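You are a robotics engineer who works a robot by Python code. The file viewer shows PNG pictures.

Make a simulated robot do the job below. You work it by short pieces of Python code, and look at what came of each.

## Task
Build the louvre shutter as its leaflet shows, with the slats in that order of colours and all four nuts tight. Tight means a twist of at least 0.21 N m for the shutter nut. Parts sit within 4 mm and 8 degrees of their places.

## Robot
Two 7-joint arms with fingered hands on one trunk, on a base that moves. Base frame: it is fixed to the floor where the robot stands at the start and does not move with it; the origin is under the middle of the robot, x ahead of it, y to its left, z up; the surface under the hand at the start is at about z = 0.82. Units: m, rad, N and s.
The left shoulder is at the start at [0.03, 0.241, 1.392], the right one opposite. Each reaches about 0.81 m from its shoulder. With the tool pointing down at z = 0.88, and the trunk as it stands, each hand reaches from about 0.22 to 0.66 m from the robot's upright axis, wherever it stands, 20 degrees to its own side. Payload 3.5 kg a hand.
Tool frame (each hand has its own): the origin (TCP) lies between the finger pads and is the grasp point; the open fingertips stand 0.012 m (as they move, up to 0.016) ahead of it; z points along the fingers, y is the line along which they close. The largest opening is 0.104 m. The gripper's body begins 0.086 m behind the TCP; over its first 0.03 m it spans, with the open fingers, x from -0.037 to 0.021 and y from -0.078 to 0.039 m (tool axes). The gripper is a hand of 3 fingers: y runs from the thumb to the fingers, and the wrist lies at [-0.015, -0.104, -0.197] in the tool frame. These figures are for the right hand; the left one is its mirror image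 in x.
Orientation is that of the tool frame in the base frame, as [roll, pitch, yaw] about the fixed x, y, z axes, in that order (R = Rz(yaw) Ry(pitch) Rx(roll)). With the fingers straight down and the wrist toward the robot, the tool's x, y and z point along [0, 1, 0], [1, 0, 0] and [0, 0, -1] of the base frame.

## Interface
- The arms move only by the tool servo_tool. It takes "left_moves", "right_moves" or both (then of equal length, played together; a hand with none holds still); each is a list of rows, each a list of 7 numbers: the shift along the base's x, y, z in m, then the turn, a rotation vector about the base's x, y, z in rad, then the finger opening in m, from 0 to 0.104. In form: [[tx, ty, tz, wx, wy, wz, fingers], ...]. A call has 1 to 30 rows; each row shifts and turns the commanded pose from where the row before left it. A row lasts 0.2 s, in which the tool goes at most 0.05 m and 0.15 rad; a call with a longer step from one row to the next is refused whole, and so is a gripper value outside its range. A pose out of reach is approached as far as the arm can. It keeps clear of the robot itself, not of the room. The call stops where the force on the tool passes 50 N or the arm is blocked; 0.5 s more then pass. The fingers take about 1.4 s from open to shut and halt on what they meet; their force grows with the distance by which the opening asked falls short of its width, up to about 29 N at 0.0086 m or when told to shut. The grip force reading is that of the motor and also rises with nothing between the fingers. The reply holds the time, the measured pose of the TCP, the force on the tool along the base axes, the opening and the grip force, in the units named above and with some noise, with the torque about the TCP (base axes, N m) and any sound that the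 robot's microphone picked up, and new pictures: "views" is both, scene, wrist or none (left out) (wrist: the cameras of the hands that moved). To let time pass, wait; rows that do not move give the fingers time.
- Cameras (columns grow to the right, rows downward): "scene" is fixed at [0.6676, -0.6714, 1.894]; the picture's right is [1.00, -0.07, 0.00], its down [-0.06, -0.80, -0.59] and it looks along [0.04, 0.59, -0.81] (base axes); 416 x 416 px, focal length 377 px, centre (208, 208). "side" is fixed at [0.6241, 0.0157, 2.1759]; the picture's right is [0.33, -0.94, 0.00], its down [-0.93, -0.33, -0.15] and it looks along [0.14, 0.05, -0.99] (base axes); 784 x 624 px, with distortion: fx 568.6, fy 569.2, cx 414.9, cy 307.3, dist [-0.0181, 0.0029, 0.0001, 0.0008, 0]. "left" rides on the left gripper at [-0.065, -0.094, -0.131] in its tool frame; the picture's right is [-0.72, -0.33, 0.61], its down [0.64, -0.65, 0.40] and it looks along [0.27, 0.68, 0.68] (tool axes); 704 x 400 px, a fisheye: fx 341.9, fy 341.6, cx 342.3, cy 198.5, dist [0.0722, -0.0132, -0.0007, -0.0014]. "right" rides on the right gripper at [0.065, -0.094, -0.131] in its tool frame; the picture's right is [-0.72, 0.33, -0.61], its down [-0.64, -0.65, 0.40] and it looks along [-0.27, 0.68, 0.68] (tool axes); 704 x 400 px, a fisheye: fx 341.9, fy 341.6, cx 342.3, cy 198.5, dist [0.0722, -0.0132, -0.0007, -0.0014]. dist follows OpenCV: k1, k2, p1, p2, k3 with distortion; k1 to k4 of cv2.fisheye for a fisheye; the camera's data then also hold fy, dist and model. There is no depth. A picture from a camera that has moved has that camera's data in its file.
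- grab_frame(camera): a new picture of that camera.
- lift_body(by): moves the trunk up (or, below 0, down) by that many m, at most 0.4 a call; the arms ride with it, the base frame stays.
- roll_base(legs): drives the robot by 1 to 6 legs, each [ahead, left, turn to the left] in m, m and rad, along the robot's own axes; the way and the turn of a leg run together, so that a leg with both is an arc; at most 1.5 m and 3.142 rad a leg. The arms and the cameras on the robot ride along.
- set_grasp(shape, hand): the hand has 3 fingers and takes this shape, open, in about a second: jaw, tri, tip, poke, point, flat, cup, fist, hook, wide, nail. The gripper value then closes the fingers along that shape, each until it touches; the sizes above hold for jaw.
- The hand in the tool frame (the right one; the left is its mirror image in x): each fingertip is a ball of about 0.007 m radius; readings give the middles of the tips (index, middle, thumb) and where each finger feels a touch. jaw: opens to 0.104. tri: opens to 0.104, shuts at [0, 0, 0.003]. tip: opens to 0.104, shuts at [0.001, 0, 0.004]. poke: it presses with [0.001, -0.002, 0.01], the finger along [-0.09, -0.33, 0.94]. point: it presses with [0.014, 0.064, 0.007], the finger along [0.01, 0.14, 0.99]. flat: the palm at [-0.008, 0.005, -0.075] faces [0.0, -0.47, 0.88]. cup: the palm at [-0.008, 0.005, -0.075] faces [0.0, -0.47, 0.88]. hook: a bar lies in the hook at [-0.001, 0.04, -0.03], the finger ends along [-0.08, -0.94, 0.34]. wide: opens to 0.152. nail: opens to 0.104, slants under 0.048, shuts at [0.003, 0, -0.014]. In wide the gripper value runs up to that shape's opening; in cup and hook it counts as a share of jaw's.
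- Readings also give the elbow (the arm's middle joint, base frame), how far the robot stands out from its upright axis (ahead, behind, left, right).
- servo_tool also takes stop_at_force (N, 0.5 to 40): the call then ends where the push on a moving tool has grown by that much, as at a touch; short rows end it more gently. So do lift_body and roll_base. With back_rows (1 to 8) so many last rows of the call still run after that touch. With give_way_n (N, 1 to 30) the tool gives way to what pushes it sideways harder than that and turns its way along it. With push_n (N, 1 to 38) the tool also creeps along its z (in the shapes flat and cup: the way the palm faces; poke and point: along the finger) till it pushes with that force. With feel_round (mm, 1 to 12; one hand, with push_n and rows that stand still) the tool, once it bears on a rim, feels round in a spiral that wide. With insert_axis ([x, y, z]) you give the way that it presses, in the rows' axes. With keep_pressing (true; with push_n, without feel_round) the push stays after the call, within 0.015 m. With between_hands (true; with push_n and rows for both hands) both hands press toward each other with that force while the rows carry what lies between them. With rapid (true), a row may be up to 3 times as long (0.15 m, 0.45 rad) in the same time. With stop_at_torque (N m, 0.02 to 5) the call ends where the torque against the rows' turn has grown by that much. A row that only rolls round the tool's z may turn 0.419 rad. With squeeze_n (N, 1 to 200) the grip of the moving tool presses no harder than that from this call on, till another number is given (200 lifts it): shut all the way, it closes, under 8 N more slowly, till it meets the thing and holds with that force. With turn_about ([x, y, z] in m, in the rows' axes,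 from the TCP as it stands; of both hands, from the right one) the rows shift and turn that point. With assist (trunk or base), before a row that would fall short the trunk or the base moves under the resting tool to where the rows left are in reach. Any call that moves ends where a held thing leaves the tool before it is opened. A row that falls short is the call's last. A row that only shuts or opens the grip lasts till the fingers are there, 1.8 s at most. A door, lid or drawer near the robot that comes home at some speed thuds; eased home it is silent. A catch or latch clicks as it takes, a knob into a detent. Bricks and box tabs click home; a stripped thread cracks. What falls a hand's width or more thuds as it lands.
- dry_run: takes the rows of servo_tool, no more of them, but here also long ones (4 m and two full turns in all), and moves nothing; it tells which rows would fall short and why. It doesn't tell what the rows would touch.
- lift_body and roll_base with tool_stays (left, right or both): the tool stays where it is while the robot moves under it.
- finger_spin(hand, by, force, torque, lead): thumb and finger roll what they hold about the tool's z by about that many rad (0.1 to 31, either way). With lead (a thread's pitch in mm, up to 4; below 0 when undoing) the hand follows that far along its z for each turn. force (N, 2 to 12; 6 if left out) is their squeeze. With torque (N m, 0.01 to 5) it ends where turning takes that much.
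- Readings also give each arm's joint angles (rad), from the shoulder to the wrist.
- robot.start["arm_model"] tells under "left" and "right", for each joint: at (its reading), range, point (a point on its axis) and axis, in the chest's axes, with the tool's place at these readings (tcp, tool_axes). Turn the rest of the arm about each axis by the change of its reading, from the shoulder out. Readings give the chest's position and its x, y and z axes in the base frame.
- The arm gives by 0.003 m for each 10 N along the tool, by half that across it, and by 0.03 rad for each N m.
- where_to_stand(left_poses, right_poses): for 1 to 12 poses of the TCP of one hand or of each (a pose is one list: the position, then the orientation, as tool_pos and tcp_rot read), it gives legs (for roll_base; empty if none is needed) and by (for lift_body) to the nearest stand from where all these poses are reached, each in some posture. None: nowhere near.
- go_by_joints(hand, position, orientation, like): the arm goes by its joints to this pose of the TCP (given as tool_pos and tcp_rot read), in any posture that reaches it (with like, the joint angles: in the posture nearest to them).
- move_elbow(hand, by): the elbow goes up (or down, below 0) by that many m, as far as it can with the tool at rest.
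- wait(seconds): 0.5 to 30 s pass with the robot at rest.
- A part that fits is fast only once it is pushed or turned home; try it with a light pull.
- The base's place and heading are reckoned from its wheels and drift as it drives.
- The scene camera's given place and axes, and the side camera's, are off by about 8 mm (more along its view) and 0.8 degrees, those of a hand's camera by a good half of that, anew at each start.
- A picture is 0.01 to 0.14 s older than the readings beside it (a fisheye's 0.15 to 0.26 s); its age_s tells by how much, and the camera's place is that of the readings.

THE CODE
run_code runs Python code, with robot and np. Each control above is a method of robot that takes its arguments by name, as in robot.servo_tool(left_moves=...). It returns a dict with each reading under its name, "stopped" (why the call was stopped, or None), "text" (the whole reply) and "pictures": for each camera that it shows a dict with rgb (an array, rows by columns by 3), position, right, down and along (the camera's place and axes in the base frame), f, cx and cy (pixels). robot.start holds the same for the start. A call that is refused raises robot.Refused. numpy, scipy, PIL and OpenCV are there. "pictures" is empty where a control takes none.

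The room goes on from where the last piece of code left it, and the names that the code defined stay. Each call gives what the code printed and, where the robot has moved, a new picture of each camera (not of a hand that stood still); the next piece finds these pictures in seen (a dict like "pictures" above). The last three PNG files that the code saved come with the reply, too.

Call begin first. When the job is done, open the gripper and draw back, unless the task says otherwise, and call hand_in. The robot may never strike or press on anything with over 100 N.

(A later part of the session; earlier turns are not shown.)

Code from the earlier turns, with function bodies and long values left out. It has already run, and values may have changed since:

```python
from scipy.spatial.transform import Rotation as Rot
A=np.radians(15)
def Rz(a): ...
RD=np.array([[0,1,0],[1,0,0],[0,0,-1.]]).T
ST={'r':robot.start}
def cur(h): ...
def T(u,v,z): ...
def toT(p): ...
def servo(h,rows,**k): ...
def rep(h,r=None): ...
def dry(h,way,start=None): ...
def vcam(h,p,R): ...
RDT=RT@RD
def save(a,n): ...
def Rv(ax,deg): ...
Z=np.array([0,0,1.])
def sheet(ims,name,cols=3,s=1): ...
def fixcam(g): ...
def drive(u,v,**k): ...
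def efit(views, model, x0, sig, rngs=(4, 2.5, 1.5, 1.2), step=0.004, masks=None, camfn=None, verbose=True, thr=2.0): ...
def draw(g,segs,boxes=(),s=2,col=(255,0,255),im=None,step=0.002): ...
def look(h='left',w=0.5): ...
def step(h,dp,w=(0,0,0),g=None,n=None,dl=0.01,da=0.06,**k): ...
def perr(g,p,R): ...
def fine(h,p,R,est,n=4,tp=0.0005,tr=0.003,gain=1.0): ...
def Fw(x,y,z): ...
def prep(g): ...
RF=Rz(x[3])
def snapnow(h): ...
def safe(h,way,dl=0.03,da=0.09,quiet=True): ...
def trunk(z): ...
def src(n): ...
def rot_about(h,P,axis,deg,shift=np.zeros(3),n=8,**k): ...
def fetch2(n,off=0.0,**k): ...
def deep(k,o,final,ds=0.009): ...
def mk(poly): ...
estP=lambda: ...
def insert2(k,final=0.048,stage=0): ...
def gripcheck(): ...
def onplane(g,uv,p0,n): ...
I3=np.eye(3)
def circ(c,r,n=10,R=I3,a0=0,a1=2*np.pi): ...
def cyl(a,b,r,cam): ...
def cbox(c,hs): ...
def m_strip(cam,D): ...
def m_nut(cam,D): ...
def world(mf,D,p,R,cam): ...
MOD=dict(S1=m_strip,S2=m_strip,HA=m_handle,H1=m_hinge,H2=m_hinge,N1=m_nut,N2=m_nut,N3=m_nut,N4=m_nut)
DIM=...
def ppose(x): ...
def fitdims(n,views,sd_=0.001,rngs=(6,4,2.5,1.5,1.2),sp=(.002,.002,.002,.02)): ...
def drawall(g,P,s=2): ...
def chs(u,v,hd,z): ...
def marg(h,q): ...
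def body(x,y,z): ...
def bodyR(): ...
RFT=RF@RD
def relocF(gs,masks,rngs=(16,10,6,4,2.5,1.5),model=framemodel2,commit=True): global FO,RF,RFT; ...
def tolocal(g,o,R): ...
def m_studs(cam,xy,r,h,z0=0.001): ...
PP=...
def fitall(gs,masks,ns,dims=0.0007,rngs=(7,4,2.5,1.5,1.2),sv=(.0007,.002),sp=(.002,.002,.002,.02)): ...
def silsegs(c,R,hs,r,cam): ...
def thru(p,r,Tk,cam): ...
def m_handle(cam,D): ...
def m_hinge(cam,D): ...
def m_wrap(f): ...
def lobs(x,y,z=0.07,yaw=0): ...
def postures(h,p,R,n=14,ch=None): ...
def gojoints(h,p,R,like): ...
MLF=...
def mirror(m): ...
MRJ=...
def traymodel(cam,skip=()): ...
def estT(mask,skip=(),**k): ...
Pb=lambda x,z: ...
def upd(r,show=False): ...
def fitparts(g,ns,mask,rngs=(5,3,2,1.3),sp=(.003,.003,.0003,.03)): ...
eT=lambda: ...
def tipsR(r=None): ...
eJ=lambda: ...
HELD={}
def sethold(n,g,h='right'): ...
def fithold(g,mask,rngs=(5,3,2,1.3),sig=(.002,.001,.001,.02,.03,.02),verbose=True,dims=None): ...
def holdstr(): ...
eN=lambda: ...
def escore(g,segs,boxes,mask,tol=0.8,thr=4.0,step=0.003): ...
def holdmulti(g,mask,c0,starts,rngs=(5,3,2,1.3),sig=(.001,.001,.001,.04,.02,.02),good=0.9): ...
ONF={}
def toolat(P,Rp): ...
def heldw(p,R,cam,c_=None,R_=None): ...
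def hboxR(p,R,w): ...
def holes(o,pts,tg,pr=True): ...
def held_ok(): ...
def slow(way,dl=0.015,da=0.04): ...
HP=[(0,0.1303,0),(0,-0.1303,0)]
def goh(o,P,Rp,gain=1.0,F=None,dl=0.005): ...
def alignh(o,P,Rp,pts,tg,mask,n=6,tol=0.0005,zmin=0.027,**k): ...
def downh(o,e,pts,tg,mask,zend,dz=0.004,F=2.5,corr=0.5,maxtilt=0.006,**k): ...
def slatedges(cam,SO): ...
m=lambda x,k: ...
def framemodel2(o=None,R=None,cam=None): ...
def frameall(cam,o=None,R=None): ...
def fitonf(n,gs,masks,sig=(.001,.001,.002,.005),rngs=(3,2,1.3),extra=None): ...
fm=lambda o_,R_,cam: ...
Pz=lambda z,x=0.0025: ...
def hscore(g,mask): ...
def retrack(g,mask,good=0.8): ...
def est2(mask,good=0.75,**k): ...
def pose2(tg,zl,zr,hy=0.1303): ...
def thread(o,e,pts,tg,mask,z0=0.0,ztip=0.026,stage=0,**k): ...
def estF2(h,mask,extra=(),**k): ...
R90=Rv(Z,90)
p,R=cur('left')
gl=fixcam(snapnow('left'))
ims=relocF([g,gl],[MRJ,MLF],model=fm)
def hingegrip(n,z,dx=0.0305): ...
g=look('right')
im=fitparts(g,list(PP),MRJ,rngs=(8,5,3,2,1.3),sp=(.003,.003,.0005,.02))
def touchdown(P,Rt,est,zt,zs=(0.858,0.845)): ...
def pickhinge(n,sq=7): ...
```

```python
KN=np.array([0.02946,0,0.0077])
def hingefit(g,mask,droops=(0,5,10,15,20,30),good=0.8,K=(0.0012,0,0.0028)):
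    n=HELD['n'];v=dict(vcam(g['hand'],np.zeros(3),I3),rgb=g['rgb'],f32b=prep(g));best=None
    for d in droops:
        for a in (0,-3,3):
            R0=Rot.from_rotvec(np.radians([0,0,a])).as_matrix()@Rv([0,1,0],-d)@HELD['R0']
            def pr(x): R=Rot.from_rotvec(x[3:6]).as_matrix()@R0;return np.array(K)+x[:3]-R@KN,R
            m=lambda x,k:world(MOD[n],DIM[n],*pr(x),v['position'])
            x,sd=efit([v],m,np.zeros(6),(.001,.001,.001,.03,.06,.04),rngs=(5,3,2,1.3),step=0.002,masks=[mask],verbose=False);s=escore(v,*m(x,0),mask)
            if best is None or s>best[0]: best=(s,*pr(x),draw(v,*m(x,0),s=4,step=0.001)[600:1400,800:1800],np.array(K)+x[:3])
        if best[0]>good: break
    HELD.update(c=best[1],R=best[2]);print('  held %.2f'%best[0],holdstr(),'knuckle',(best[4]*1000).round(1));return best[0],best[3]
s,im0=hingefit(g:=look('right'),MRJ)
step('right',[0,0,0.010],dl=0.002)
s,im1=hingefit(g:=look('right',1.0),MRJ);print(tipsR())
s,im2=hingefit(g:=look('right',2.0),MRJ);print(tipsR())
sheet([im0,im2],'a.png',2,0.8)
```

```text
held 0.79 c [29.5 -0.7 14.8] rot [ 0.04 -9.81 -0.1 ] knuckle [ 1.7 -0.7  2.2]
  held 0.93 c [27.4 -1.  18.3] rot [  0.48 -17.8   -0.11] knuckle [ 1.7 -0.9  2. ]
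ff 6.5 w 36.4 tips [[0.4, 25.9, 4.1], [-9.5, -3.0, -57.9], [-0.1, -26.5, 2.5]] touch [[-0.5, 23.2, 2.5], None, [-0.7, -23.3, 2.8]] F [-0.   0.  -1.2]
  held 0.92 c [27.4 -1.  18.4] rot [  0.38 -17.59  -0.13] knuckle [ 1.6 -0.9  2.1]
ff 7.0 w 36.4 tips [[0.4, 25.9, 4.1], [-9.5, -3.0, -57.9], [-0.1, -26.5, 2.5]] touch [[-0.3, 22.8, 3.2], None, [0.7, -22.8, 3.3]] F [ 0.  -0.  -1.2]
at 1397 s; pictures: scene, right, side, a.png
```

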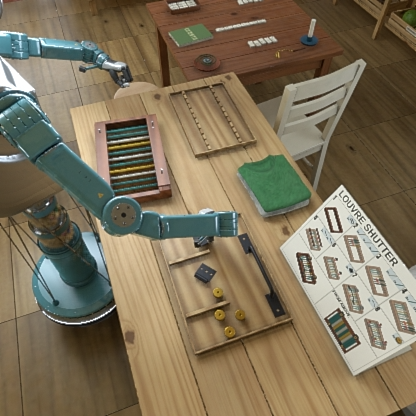

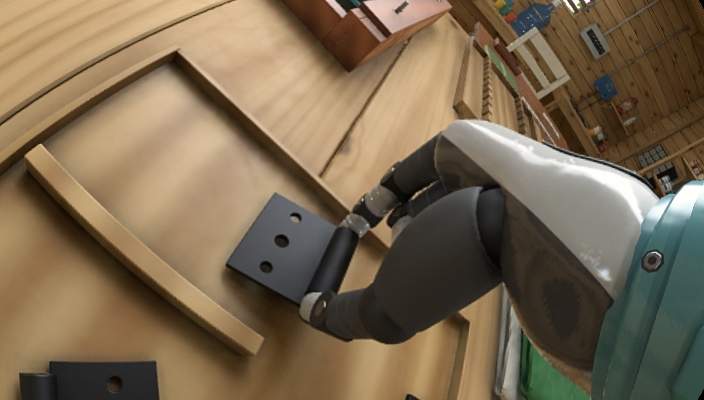

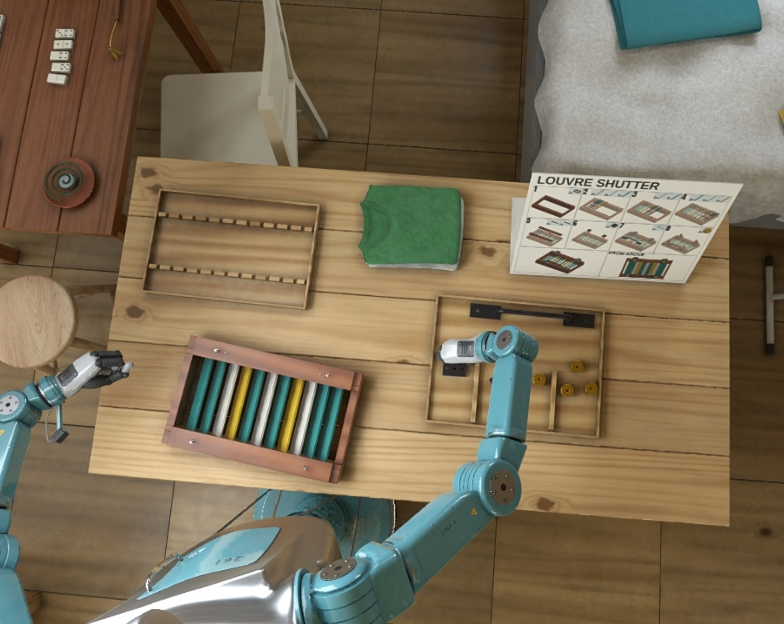

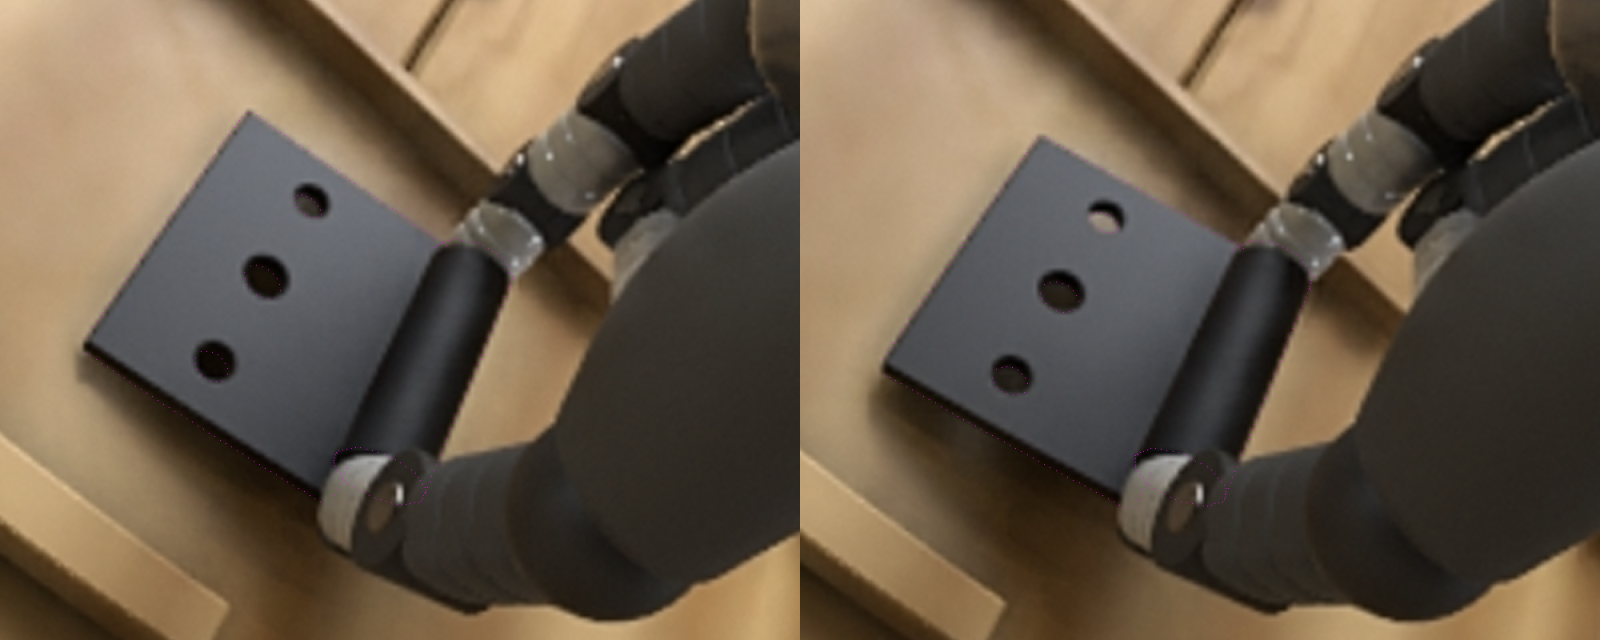

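```python
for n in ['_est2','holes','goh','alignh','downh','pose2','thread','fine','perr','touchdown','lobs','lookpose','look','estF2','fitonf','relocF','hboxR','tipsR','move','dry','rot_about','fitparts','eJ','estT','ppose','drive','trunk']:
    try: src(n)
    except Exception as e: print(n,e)
print(KN,HP,DIM.keys(),ONF)
g=look('right',1.0);s,im=hingefit(g,MRJ);save(im,'a.png');save(g['rgb'],'b.png');print(tipsR())
```

```text
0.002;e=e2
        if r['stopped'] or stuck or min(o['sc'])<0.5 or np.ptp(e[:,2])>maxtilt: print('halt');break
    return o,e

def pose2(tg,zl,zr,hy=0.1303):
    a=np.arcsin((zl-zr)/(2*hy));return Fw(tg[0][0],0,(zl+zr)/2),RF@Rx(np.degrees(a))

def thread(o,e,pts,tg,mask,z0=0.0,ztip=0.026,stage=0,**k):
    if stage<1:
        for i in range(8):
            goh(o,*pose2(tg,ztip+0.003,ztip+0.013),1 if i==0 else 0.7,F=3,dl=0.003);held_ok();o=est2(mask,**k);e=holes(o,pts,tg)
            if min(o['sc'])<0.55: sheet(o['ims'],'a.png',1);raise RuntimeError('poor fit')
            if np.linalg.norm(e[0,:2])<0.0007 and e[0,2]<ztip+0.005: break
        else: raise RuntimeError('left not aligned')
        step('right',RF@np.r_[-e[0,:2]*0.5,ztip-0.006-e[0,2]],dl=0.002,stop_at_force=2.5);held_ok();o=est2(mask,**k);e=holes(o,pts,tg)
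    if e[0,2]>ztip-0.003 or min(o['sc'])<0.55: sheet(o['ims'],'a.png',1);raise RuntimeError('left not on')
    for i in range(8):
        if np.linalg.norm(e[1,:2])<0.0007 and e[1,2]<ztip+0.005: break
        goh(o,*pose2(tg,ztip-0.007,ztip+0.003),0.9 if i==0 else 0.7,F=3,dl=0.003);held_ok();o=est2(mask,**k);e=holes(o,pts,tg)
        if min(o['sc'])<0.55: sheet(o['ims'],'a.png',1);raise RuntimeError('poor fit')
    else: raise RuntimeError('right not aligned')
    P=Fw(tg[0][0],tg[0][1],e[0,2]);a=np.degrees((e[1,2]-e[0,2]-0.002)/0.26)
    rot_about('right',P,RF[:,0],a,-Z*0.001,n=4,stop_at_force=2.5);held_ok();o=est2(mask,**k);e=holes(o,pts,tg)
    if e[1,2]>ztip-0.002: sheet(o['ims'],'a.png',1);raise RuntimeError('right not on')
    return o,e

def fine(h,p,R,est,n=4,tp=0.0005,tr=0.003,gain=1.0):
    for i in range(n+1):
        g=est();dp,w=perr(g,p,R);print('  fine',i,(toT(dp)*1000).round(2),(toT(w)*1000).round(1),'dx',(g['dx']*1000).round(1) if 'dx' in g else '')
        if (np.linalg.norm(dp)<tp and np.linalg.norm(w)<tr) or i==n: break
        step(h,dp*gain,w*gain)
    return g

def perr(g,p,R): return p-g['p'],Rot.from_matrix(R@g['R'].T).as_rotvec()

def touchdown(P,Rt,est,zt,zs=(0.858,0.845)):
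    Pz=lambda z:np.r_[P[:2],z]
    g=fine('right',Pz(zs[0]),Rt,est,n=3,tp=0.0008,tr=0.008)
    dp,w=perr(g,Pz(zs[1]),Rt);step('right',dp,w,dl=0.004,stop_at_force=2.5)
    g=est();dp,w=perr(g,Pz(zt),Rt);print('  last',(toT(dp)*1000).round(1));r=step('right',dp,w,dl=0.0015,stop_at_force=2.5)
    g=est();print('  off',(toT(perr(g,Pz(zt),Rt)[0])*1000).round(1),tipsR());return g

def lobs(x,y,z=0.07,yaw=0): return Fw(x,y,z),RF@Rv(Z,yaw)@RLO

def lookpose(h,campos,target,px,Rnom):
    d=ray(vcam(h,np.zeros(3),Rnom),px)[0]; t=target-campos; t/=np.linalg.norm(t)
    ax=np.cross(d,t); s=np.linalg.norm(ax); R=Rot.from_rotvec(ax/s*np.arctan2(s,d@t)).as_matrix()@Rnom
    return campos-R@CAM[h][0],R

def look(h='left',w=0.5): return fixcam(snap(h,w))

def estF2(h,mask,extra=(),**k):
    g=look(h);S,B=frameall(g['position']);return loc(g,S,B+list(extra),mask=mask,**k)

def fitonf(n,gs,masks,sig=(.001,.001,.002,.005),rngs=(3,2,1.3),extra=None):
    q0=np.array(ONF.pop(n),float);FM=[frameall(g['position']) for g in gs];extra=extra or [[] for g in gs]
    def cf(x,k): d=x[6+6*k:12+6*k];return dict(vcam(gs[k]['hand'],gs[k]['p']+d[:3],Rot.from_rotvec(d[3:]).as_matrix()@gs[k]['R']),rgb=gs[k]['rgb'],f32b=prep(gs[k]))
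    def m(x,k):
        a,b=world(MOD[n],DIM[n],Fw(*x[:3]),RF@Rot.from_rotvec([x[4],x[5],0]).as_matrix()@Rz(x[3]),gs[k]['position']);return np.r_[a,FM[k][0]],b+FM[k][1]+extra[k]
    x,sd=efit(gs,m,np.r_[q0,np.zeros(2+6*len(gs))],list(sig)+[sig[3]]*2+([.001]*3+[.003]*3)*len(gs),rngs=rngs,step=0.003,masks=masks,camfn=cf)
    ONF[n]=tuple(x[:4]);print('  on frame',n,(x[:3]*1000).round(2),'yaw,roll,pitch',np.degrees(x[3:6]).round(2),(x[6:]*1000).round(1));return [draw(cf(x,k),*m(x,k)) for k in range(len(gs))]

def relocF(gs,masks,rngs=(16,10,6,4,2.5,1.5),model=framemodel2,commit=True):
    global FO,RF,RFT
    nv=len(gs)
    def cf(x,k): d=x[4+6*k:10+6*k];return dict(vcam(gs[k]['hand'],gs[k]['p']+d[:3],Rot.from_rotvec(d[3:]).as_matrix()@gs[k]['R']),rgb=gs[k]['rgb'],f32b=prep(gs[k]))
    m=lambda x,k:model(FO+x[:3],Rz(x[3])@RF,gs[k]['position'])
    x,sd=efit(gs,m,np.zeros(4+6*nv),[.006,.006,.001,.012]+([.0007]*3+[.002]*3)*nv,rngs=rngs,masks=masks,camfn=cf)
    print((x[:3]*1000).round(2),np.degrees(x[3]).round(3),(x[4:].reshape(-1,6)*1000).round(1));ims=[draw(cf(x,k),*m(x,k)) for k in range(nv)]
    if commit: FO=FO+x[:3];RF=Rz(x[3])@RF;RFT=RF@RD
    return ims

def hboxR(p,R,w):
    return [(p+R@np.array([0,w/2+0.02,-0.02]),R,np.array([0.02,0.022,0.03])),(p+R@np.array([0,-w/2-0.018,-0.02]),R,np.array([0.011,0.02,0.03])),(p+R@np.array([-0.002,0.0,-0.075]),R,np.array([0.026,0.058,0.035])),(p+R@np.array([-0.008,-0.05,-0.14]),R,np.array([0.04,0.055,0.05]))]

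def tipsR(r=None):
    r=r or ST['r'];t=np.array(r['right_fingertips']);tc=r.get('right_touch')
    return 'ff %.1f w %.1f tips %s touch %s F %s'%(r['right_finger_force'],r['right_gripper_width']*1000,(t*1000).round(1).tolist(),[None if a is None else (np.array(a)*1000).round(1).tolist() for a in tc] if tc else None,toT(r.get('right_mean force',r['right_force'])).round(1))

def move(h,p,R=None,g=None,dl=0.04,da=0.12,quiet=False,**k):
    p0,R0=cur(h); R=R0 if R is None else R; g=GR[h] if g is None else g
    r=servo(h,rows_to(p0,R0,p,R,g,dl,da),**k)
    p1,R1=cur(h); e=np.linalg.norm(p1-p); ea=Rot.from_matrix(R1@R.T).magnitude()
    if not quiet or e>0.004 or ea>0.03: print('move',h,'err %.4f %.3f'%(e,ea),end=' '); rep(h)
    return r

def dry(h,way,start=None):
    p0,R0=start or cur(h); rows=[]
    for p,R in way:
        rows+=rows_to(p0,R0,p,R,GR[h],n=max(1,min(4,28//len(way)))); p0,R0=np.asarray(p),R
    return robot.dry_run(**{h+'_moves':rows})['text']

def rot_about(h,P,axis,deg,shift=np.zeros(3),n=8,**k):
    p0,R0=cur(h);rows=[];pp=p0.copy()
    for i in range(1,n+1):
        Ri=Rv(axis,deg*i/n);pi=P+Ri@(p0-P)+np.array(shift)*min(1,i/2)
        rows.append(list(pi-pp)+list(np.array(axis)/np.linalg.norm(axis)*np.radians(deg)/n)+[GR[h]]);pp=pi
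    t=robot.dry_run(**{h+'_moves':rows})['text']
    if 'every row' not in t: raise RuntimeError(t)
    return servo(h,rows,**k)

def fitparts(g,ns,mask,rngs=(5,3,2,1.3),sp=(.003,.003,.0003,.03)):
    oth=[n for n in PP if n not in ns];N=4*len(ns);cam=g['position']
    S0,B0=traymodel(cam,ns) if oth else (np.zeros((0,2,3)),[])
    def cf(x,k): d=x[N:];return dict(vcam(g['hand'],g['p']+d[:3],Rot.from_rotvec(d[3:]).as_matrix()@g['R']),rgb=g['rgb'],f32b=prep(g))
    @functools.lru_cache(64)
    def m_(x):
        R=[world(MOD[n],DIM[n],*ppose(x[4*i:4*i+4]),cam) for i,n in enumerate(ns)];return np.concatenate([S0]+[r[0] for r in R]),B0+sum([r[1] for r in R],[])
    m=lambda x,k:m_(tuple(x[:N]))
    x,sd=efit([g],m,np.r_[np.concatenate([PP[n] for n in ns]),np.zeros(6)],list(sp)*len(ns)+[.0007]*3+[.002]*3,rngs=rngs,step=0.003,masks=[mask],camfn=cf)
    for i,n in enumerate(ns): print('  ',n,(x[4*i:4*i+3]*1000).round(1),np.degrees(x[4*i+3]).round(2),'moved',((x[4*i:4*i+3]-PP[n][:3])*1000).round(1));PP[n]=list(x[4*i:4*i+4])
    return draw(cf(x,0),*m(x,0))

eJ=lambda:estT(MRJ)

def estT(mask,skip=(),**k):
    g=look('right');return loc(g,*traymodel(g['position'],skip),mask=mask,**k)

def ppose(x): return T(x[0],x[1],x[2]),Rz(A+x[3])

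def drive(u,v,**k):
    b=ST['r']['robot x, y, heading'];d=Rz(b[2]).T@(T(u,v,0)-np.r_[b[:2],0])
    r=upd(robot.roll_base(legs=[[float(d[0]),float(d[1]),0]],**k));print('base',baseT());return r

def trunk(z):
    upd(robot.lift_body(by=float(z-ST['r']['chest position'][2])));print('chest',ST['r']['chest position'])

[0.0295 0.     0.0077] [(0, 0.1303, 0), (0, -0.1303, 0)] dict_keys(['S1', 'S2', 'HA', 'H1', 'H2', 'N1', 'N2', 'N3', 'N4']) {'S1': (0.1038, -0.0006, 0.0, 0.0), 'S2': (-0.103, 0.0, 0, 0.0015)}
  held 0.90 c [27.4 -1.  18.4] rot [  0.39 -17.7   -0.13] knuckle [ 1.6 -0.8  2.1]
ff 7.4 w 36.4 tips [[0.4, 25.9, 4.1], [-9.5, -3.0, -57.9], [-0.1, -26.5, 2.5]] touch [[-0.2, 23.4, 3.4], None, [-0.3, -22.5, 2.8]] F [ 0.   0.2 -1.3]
at 1398 s; pictures: scene, side, a.png, b.png
```

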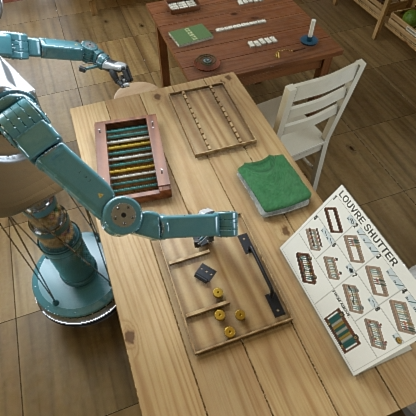

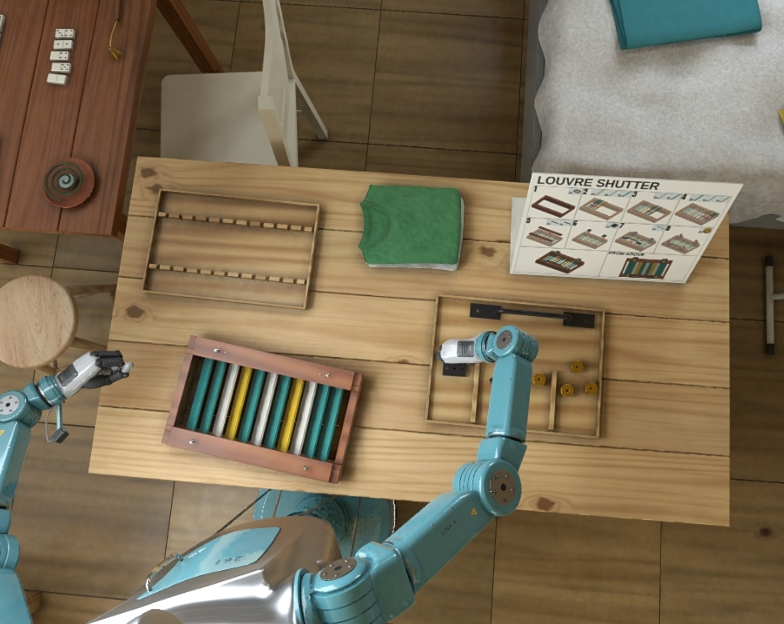

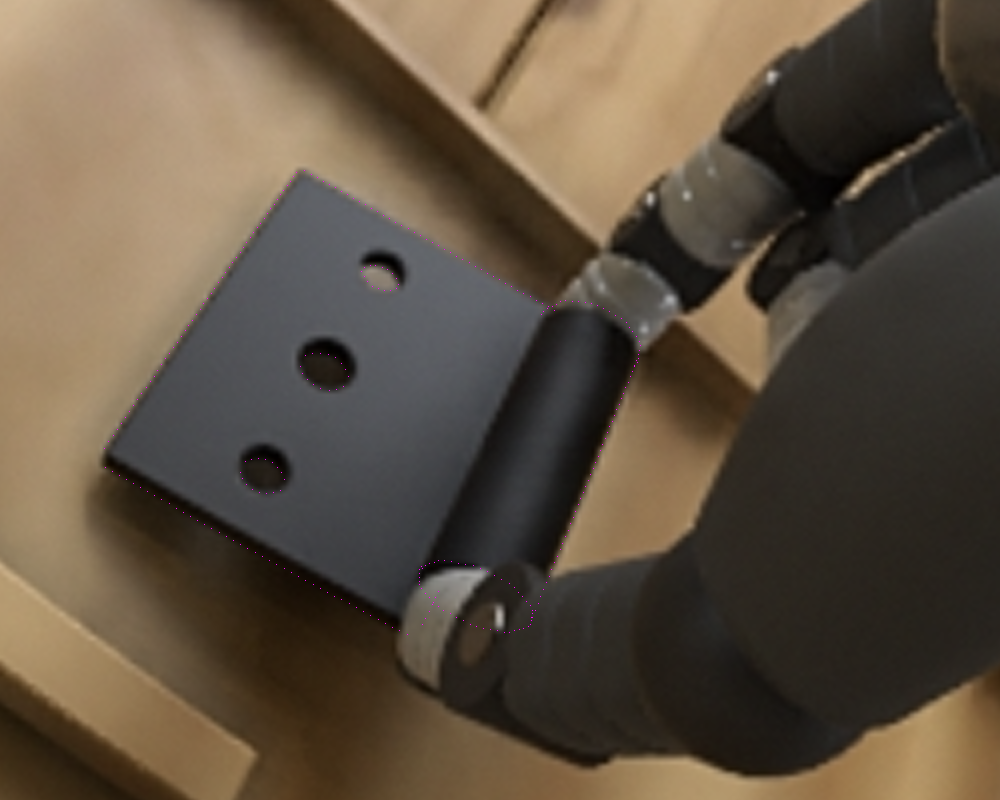

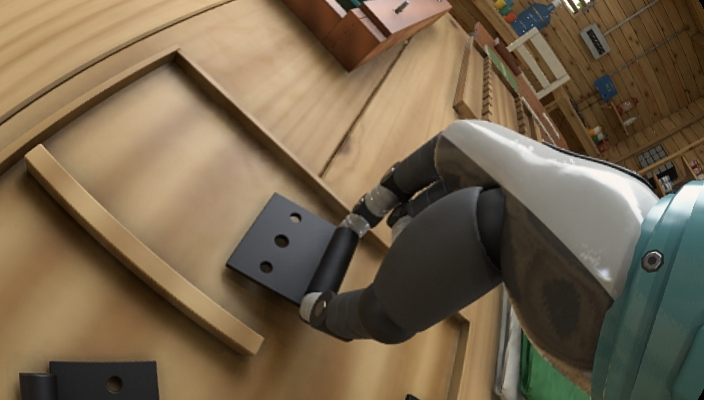

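```python
r=step('right',[0,0,0.008],dl=0.002)
g=look('right',1.0);print(tipsR());s,im=hingefit(g,MRJ,droops=(18,22,27,32));save(im,'a.png');print(toT(cur('right')[0]))
```

```text
ff 7.2 w 36.4 tips [[0.4, 25.9, 4.1], [-9.5, -3.0, -57.9], [-0.1, -26.5, 2.5]] touch [[0.4, 23.2, 3.5], None, [0.1, -23.2, 3.1]] F [-0.2  0.2 -1. ]
  held 0.91 c [27.3 -0.9 18.6] rot [  0.34 -18.02  -0.17] knuckle [ 1.6 -0.8  2.1]
[ 0.6908 -0.2236  0.8617]
at 1400 s; pictures: scene, right, side, a.png
```

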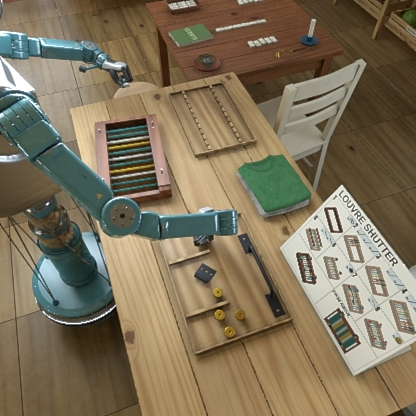

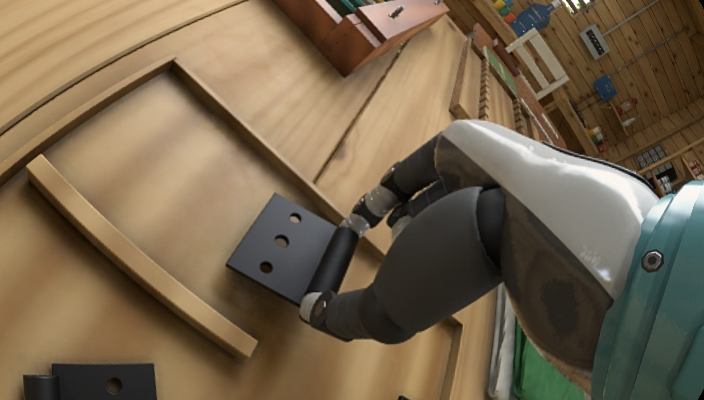

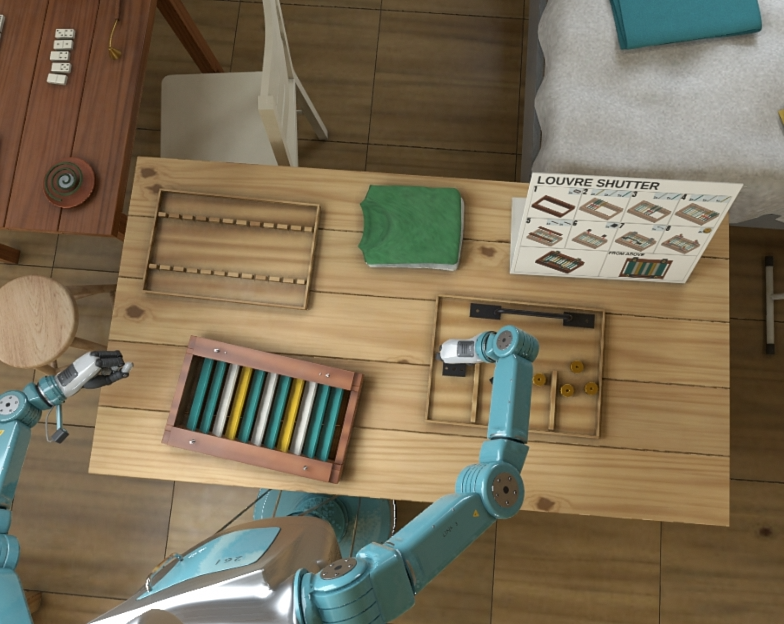

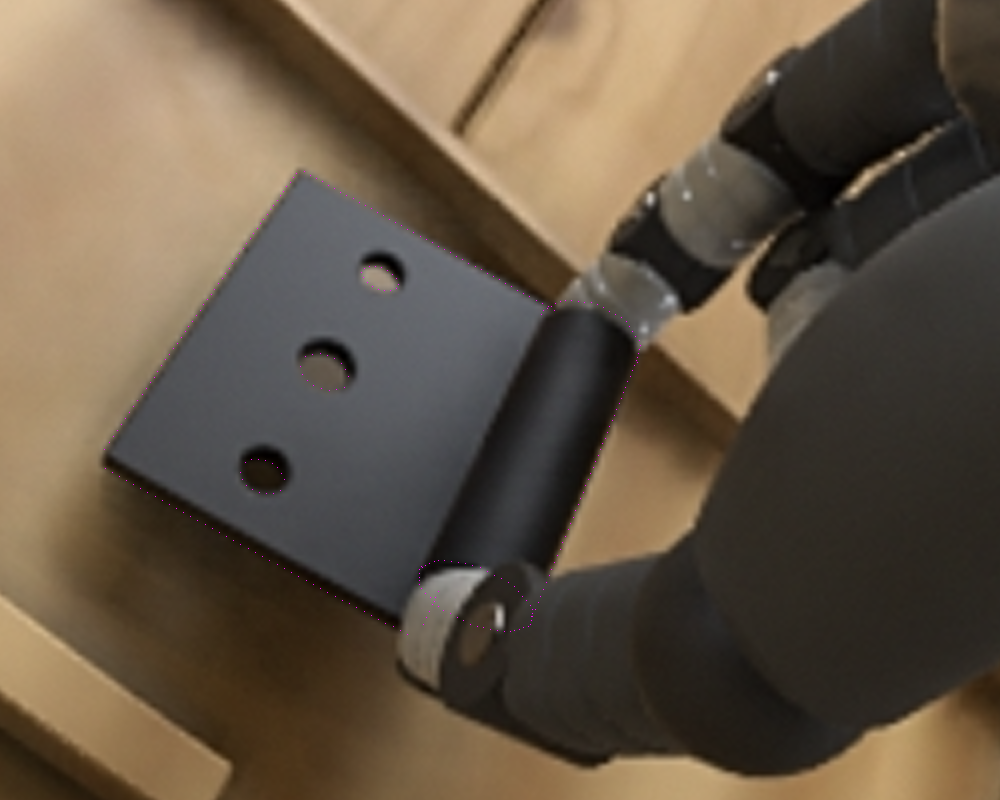

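```python
PP.pop('H1',None)
for y in (0.13,-0.13):
    p,R=toolat(Fw(0.1036,y,0.035),RF);p2,_=toolat(Fw(0.1036,y,0.008),RF)
    print(y,dry('right',[(T(0.66,-0.08,0.97),R),(p+Z*0.05,R),(p,R),(p2,R)]))
p,R=cur('right');print(toT(R[:,1]))
Rp=R@HELD['R'];print(np.degrees(Rot.from_matrix(Rz(A).T@Rp).as_rotvec()))
ax=Rp[:,1]
rot_about('right',p+R@np.array([0,0,0.003]),ax,17 if (Rv(ax,10)@Rp[:,0])[2]<Rp[2,0] else -17,n=10)
g=look('right',1.0);print(tipsR());s,im=hingefit(g,MRJ,droops=(18,22,27,32));save(im,'a.png');print(toT(cur('right')[0]))
print(np.degrees(Rot.from_matrix(Rz(A).T@cur('right')[1]@HELD['R']).as_rotvec()))
```

```text
0.13 every row is in reach
right fingertips at the last pose, as now bent (base frame): [[0.589, 0.514, 0.882], [0.619, 0.488, 0.938], [0.595, 0.462, 0.883]]
-0.13 every row is in reach
right fingertips at the last pose, as now bent (base frame): [[0.619, 0.256, 0.882], [0.65, 0.23, 0.938], [0.625, 0.203, 0.883]]
[-0.0008  1.      0.0036]
[ -0.1243 -17.9666   0.186 ]
ff 6.8 w 36.3 tips [[0.4, 25.9, 4.1], [-9.5, -3.0, -57.9], [-0.1, -26.5, 2.5]] touch [[0.5, 23.3, 3.3], None, [2.0, -22.8, 2.9]] F [-0.  -0.  -1.1]
  held 0.93 c [25.1 -1.  21.5] rot [  0.22 -24.28  -0.23] knuckle [ 1.4 -0.9  2.4]
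[ 0.6896 -0.2228  0.8657]
[-0.1245 -9.3298  0.5715]
at 1404 s; pictures: scene, right, side, a.png
```

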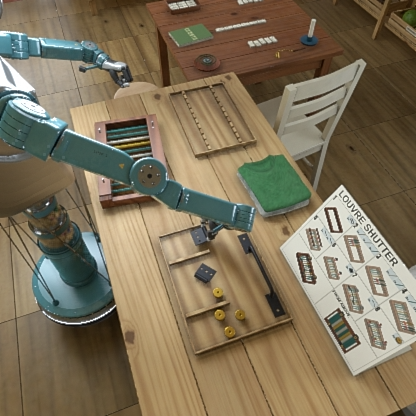

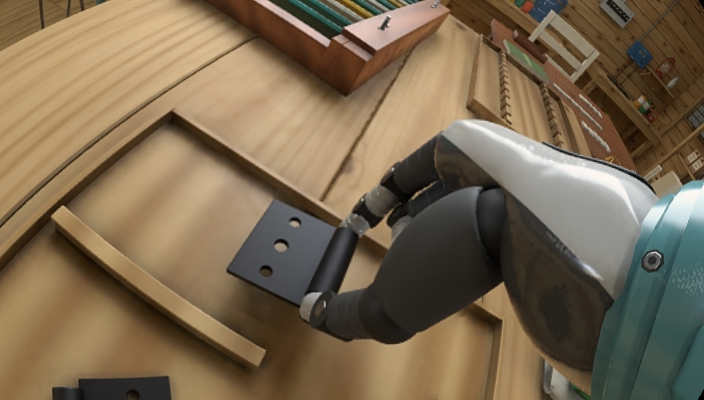

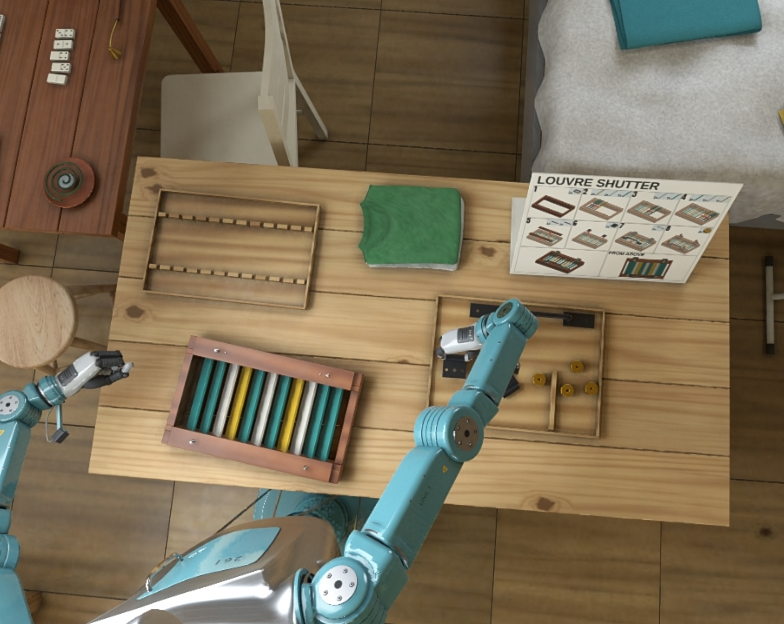

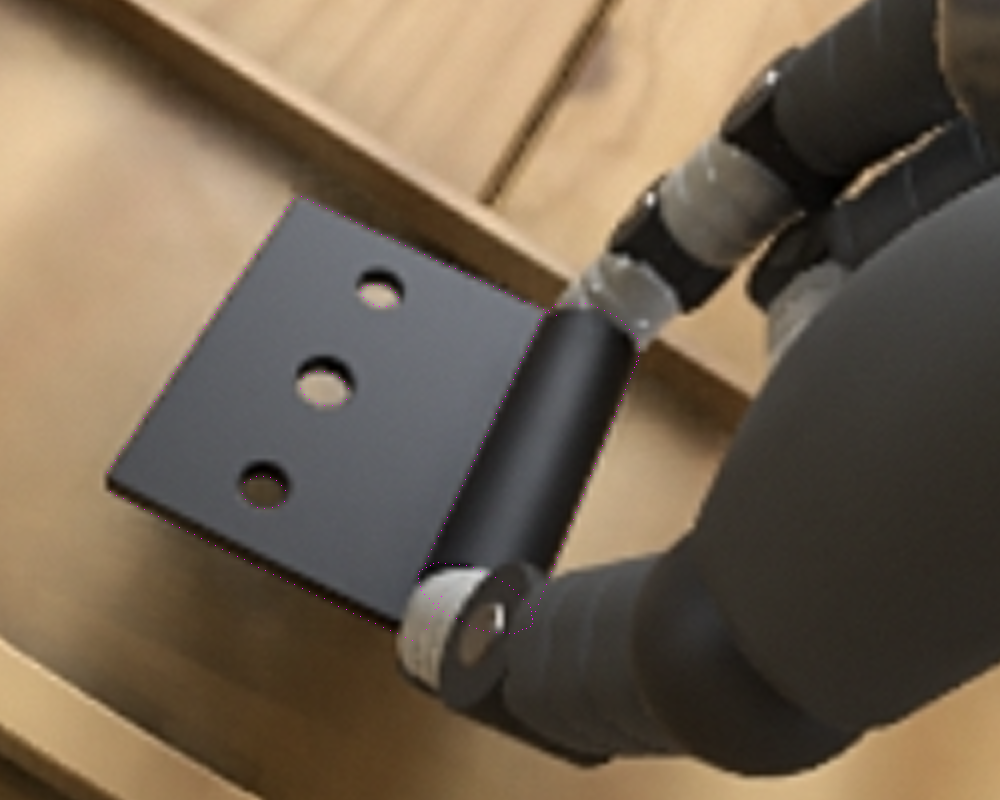

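```python
r=servo('right',[[0,0,0,0,0,0,0.0]]*4,squeeze_n=14)
g=look('right',1.0);print(tipsR());s,im=hingefit(g,MRJ,droops=(24,27,32,20))
p,R=cur('right');Rp=R@HELD['R'];a=np.degrees(Rot.from_matrix(Rz(A).T@Rp).as_rotvec());print(a)
rot_about('right',p+R@np.array([0,0,0.003]),Rp[:,1],-a[1],n=8)
for i in range(2):
    g=look('right',1.5);print(tipsR());s,im=hingefit(g,MRJ,droops=(24,27,32,20));save(im,'a.png');print(toT(cur('right')[0]))
    print(np.degrees(Rot.from_matrix(Rz(A).T@cur('right')[1]@HELD['R']).as_rotvec()))
for y in (0.13,-0.13):
    p,R=toolat(Fw(0.1036,y,0.035),RF);p2,_=toolat(Fw(0.1036,y,0.008),RF)
    print(y,dry('right',[(T(0.66,-0.08,0.97),R),(p+Z*0.05,R),(p,R),(p2,R)]))
```

```text
ff 14.1 w 35.2 tips [[-0.9, 25.5, 4.2], [-9.5, -3.0, -57.9], [0.4, -25.9, 2.7]] touch [[-1.7, 23.6, 5.5], None, [1.4, -23.4, 2.1]] F [ 0.   0.  -0.8]
  held 0.91 c [24.  -0.2 21.9] rot [  1.17 -26.43   1.56] knuckle [ 1.  -0.7  1.9]
[ -1.2923 -11.4787  -1.0649]
ff 13.7 w 34.6 tips [[-0.9, 25.5, 4.2], [-9.5, -3.0, -57.9], [0.5, -26.6, 3.1]] touch [[-1.0, 24.2, 5.2], None, [0.0, -23.3, 2.5]] F [-0.   0.2 -0.8]
  held 0.91 c [23.  -0.9 22.5] rot [  0.6  -26.99  -0.05] knuckle [ 0.3 -0.7  2.3]
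[ 0.6843 -0.2174  0.8721]
[-0.2689 -9.1768  0.9418]
ff 13.8 w 34.6 tips [[-0.9, 25.5, 4.2], [-9.5, -3.0, -57.9], [0.5, -26.6, 3.1]] touch [[-1.0, 24.1, 5.3], None, [0.0, -23.1, 2.3]] F [ 0.   0.2 -1. ]
  held 0.95 c [23.  -0.8 22.6] rot [  0.61 -26.92  -0.04] knuckle [ 0.2 -0.7  2.4]
[ 0.6844 -0.2173  0.872 ]
[-0.2759 -9.1077  0.936 ]
0.13 right hand would fall short: row 11, 12, 13, 14, 15, 16 (row 11: the arm is stretched; short by 0.011 m and 0.0 rad; the last pose is in reach with the trunk moved by -0.15 m; with assist the robot looks for a place from which the rows are in reach)
right fingertips at the last pose, as now bent (base frame): [[0.586, 0.511, 0.88], [0.625, 0.487, 0.932], [0.592, 0.46, 0.881]]
-0.13 every row is in reach
right fingertips at the last pose, as now bent (base frame): [[0.616, 0.253, 0.88], [0.655, 0.229, 0.932], [0.622, 0.202, 0.881]]
at 1411 s; pictures: scene, right, side, a.png
```

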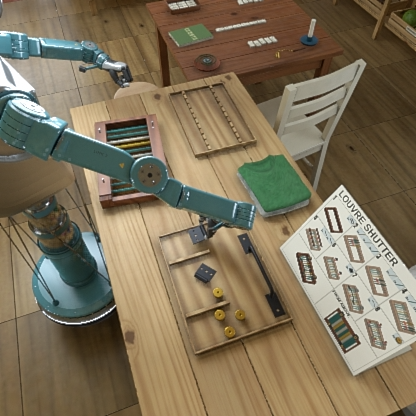

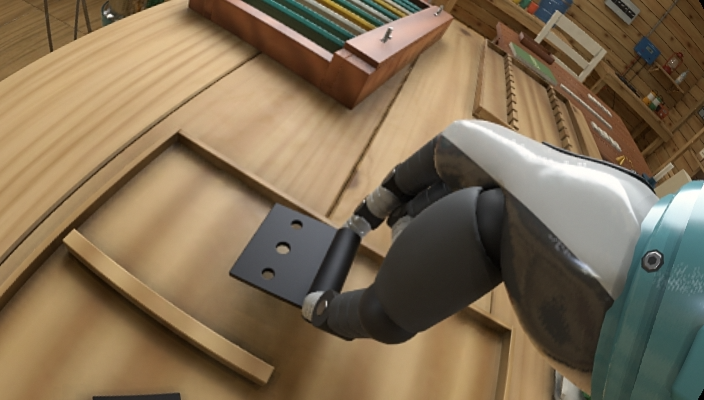

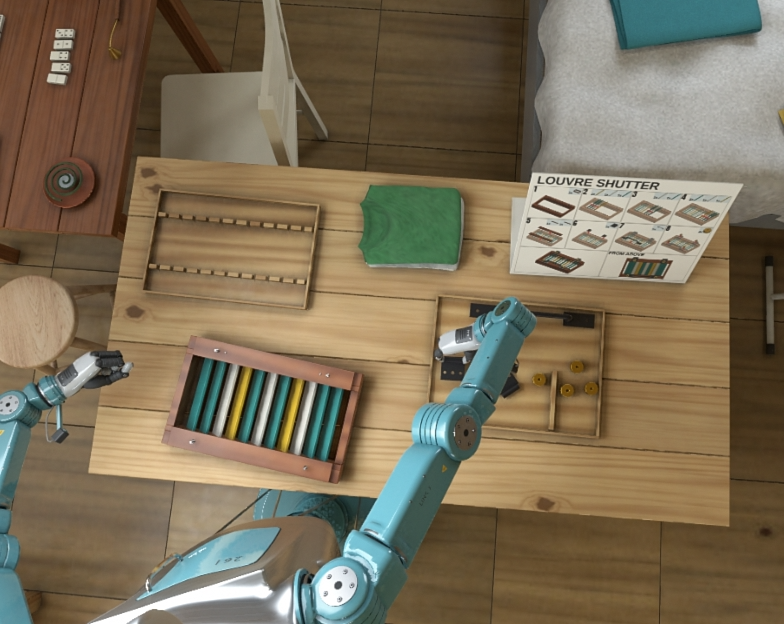

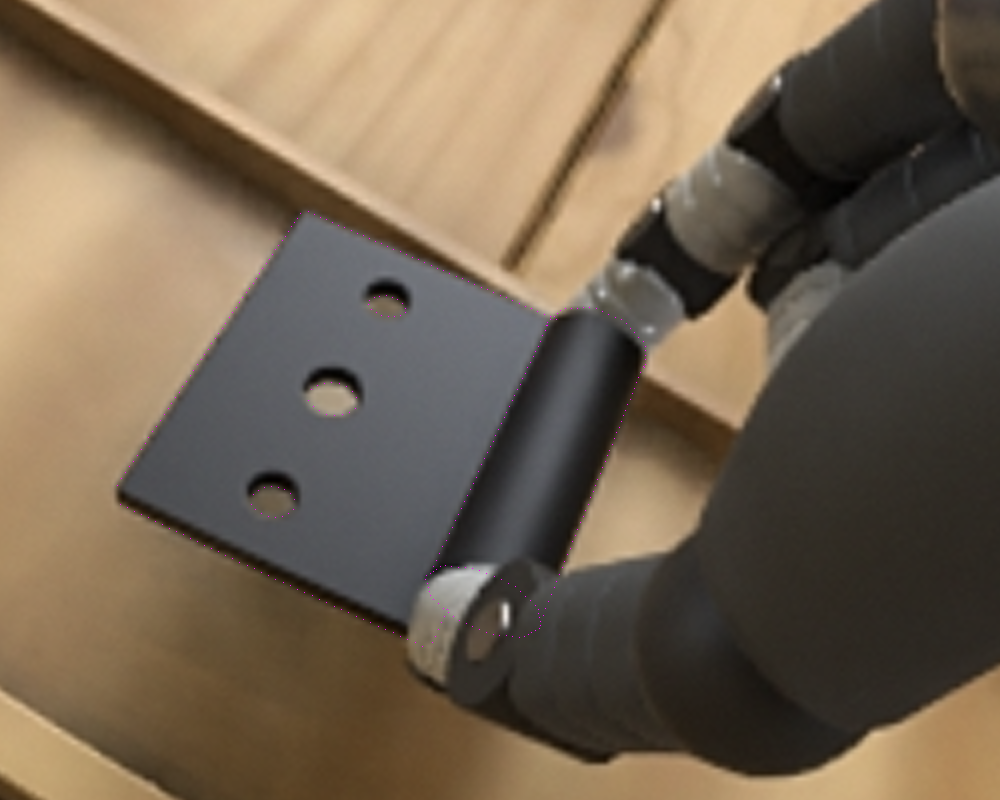

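```python
print(np.degrees(ST['r']['right_joints'] if 'right_joints' in ST['r'] else [0]).round(0), [k for k in ST['r'] if 'joint' in k])
slow([(T(0.693,-0.222,0.872),R90@RDT)],dl=0.005,da=0.03)
g=estT(MRJ);print(toT(g['p']),np.degrees(Rot.from_matrix(g['R']@(R90@RDT).T).as_rotvec()))
dp,w=perr(g,T(0.693,-0.222,0.848),R90@RDT);r=step('right',dp,w,dl=0.002,stop_at_force=3);print(r['stopped'])
g=estT(MRJ);print(toT(g['p']),tipsR());s,im=hingefit(g,MRJ,droops=(12,8,16,20))
dp,w=perr(g,T(0.693,-0.222,0.8378),R90@RDT);r=step('right',dp,w,dl=0.0015,stop_at_force=3);print(r['stopped'])
g=estT(MRJ);print(toT(g['p']),tipsR());s,im=hingefit(g,MRJ,droops=(0,4,8));save(im,'a.png')
```

```text
[0.] ['left_joint angles', 'right_joint angles']
[ 0.6925 -0.2228  0.8726] [-0.1378  0.0537  0.0226]
None
[ 0.6924 -0.2201  0.8492] ff 13.9 w 35.1 tips [[-0.9, 25.5, 4.2], [-9.5, -3.0, -57.9], [-0.9, -24.8, 3.5]] touch [[-0.4, 23.9, 4.6], None, [-1.7, -21.5, 1.6]] F [-0.   0.5 -0.4]
  held 0.86 c [27.3 -0.5 15.6] rot [  0.84 -13.13   0.04] knuckle [ 0.3 -0.4  1.4]
STOPPED: stopped in row 8 (right hand): the force on the tool changed by as much as was asked; the commanded pose now lies on the row's line, as far along as the tool got
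stopped in row 8 (right hand): the force on the tool changed by as much as was asked; the commanded pose now lies on the row's line, as far along as the tool got
[ 0.6929 -0.2218  0.8385] ff 13.6 w 35.0 tips [[-1.0, 23.8, 4.0], [-9.5, -3.0, -57.9], [-1.0, -26.3, 2.5]] touch [[0.2, 21.7, 3.6], None, [-1.5, -21.9, 1.0]] F [-0.  -0.1  0.4]
  held 0.81 c [29.4 -0.6 10.1] rot [-0.16 -1.07 -0.3 ] knuckle [ 0.1 -0.5  1.8]
at 1420 s; pictures: scene, right, side, a.png
```

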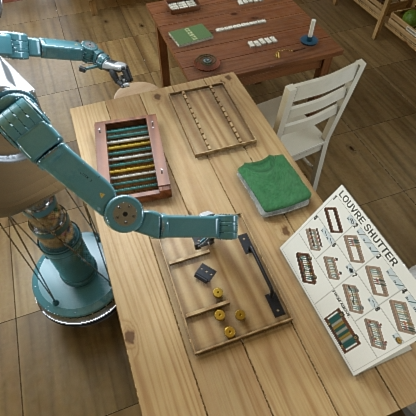

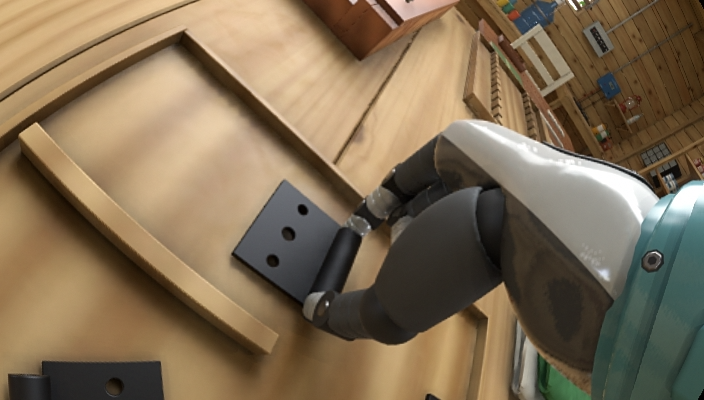

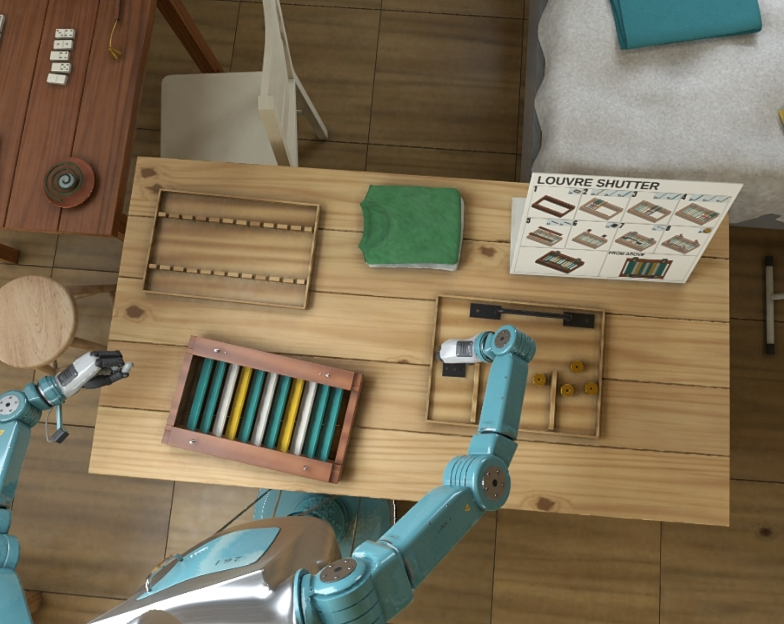

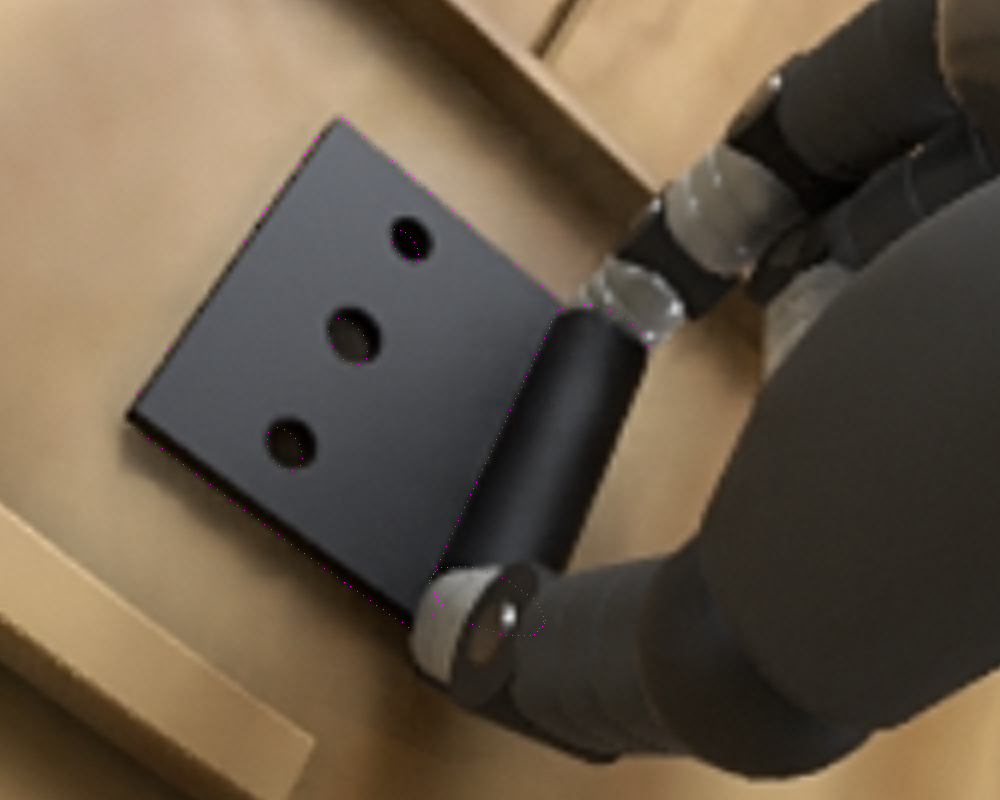

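```python
for i in range(2):
    r=step('right',[0,0,0.0125],dl=0.002)
    g=look('right',1.0);print(tipsR());s,im=hingefit(g,MRJ,droops=(2,6,10,15));save(im,'a.png')
g=look('right',2.0);s,im=hingefit(g,MRJ,droops=(2,6,10,15))
```

```text
ff 13.7 w 34.6 tips [[-1.0, 23.8, 4.0], [-9.5, -3.0, -57.9], [-0.8, -26.6, 3.5]] touch [[-1.3, 21.9, 3.1], None, [-0.7, -23.3, 2.1]] F [-0.  -0.2 -1.4]
  held 0.87 c [28.2 -0.6 14.7] rot [  0.24 -11.59   0.55] knuckle [ 0.9 -0.8  1.3]
ff 14.1 w 35.0 tips [[-0.7, 24.6, 3.9], [-9.5, -3.0, -57.9], [1.2, -25.5, 3.3]] touch [[0.2, 22.4, 2.7], None, [-0.4, -22.8, 1.9]] F [-0.1  0.  -1. ]
  held 0.93 c [28.3 -0.4 14.6] rot [  0.23 -11.02   0.64] knuckle [ 0.9 -0.7  1.5]
  held 0.95 c [27.7 -1.  14.9] rot [ -0.15 -11.64  -0.58] knuckle [ 0.4 -0.7  1.4]
at 1428 s; pictures: scene, right, side, a.png
```

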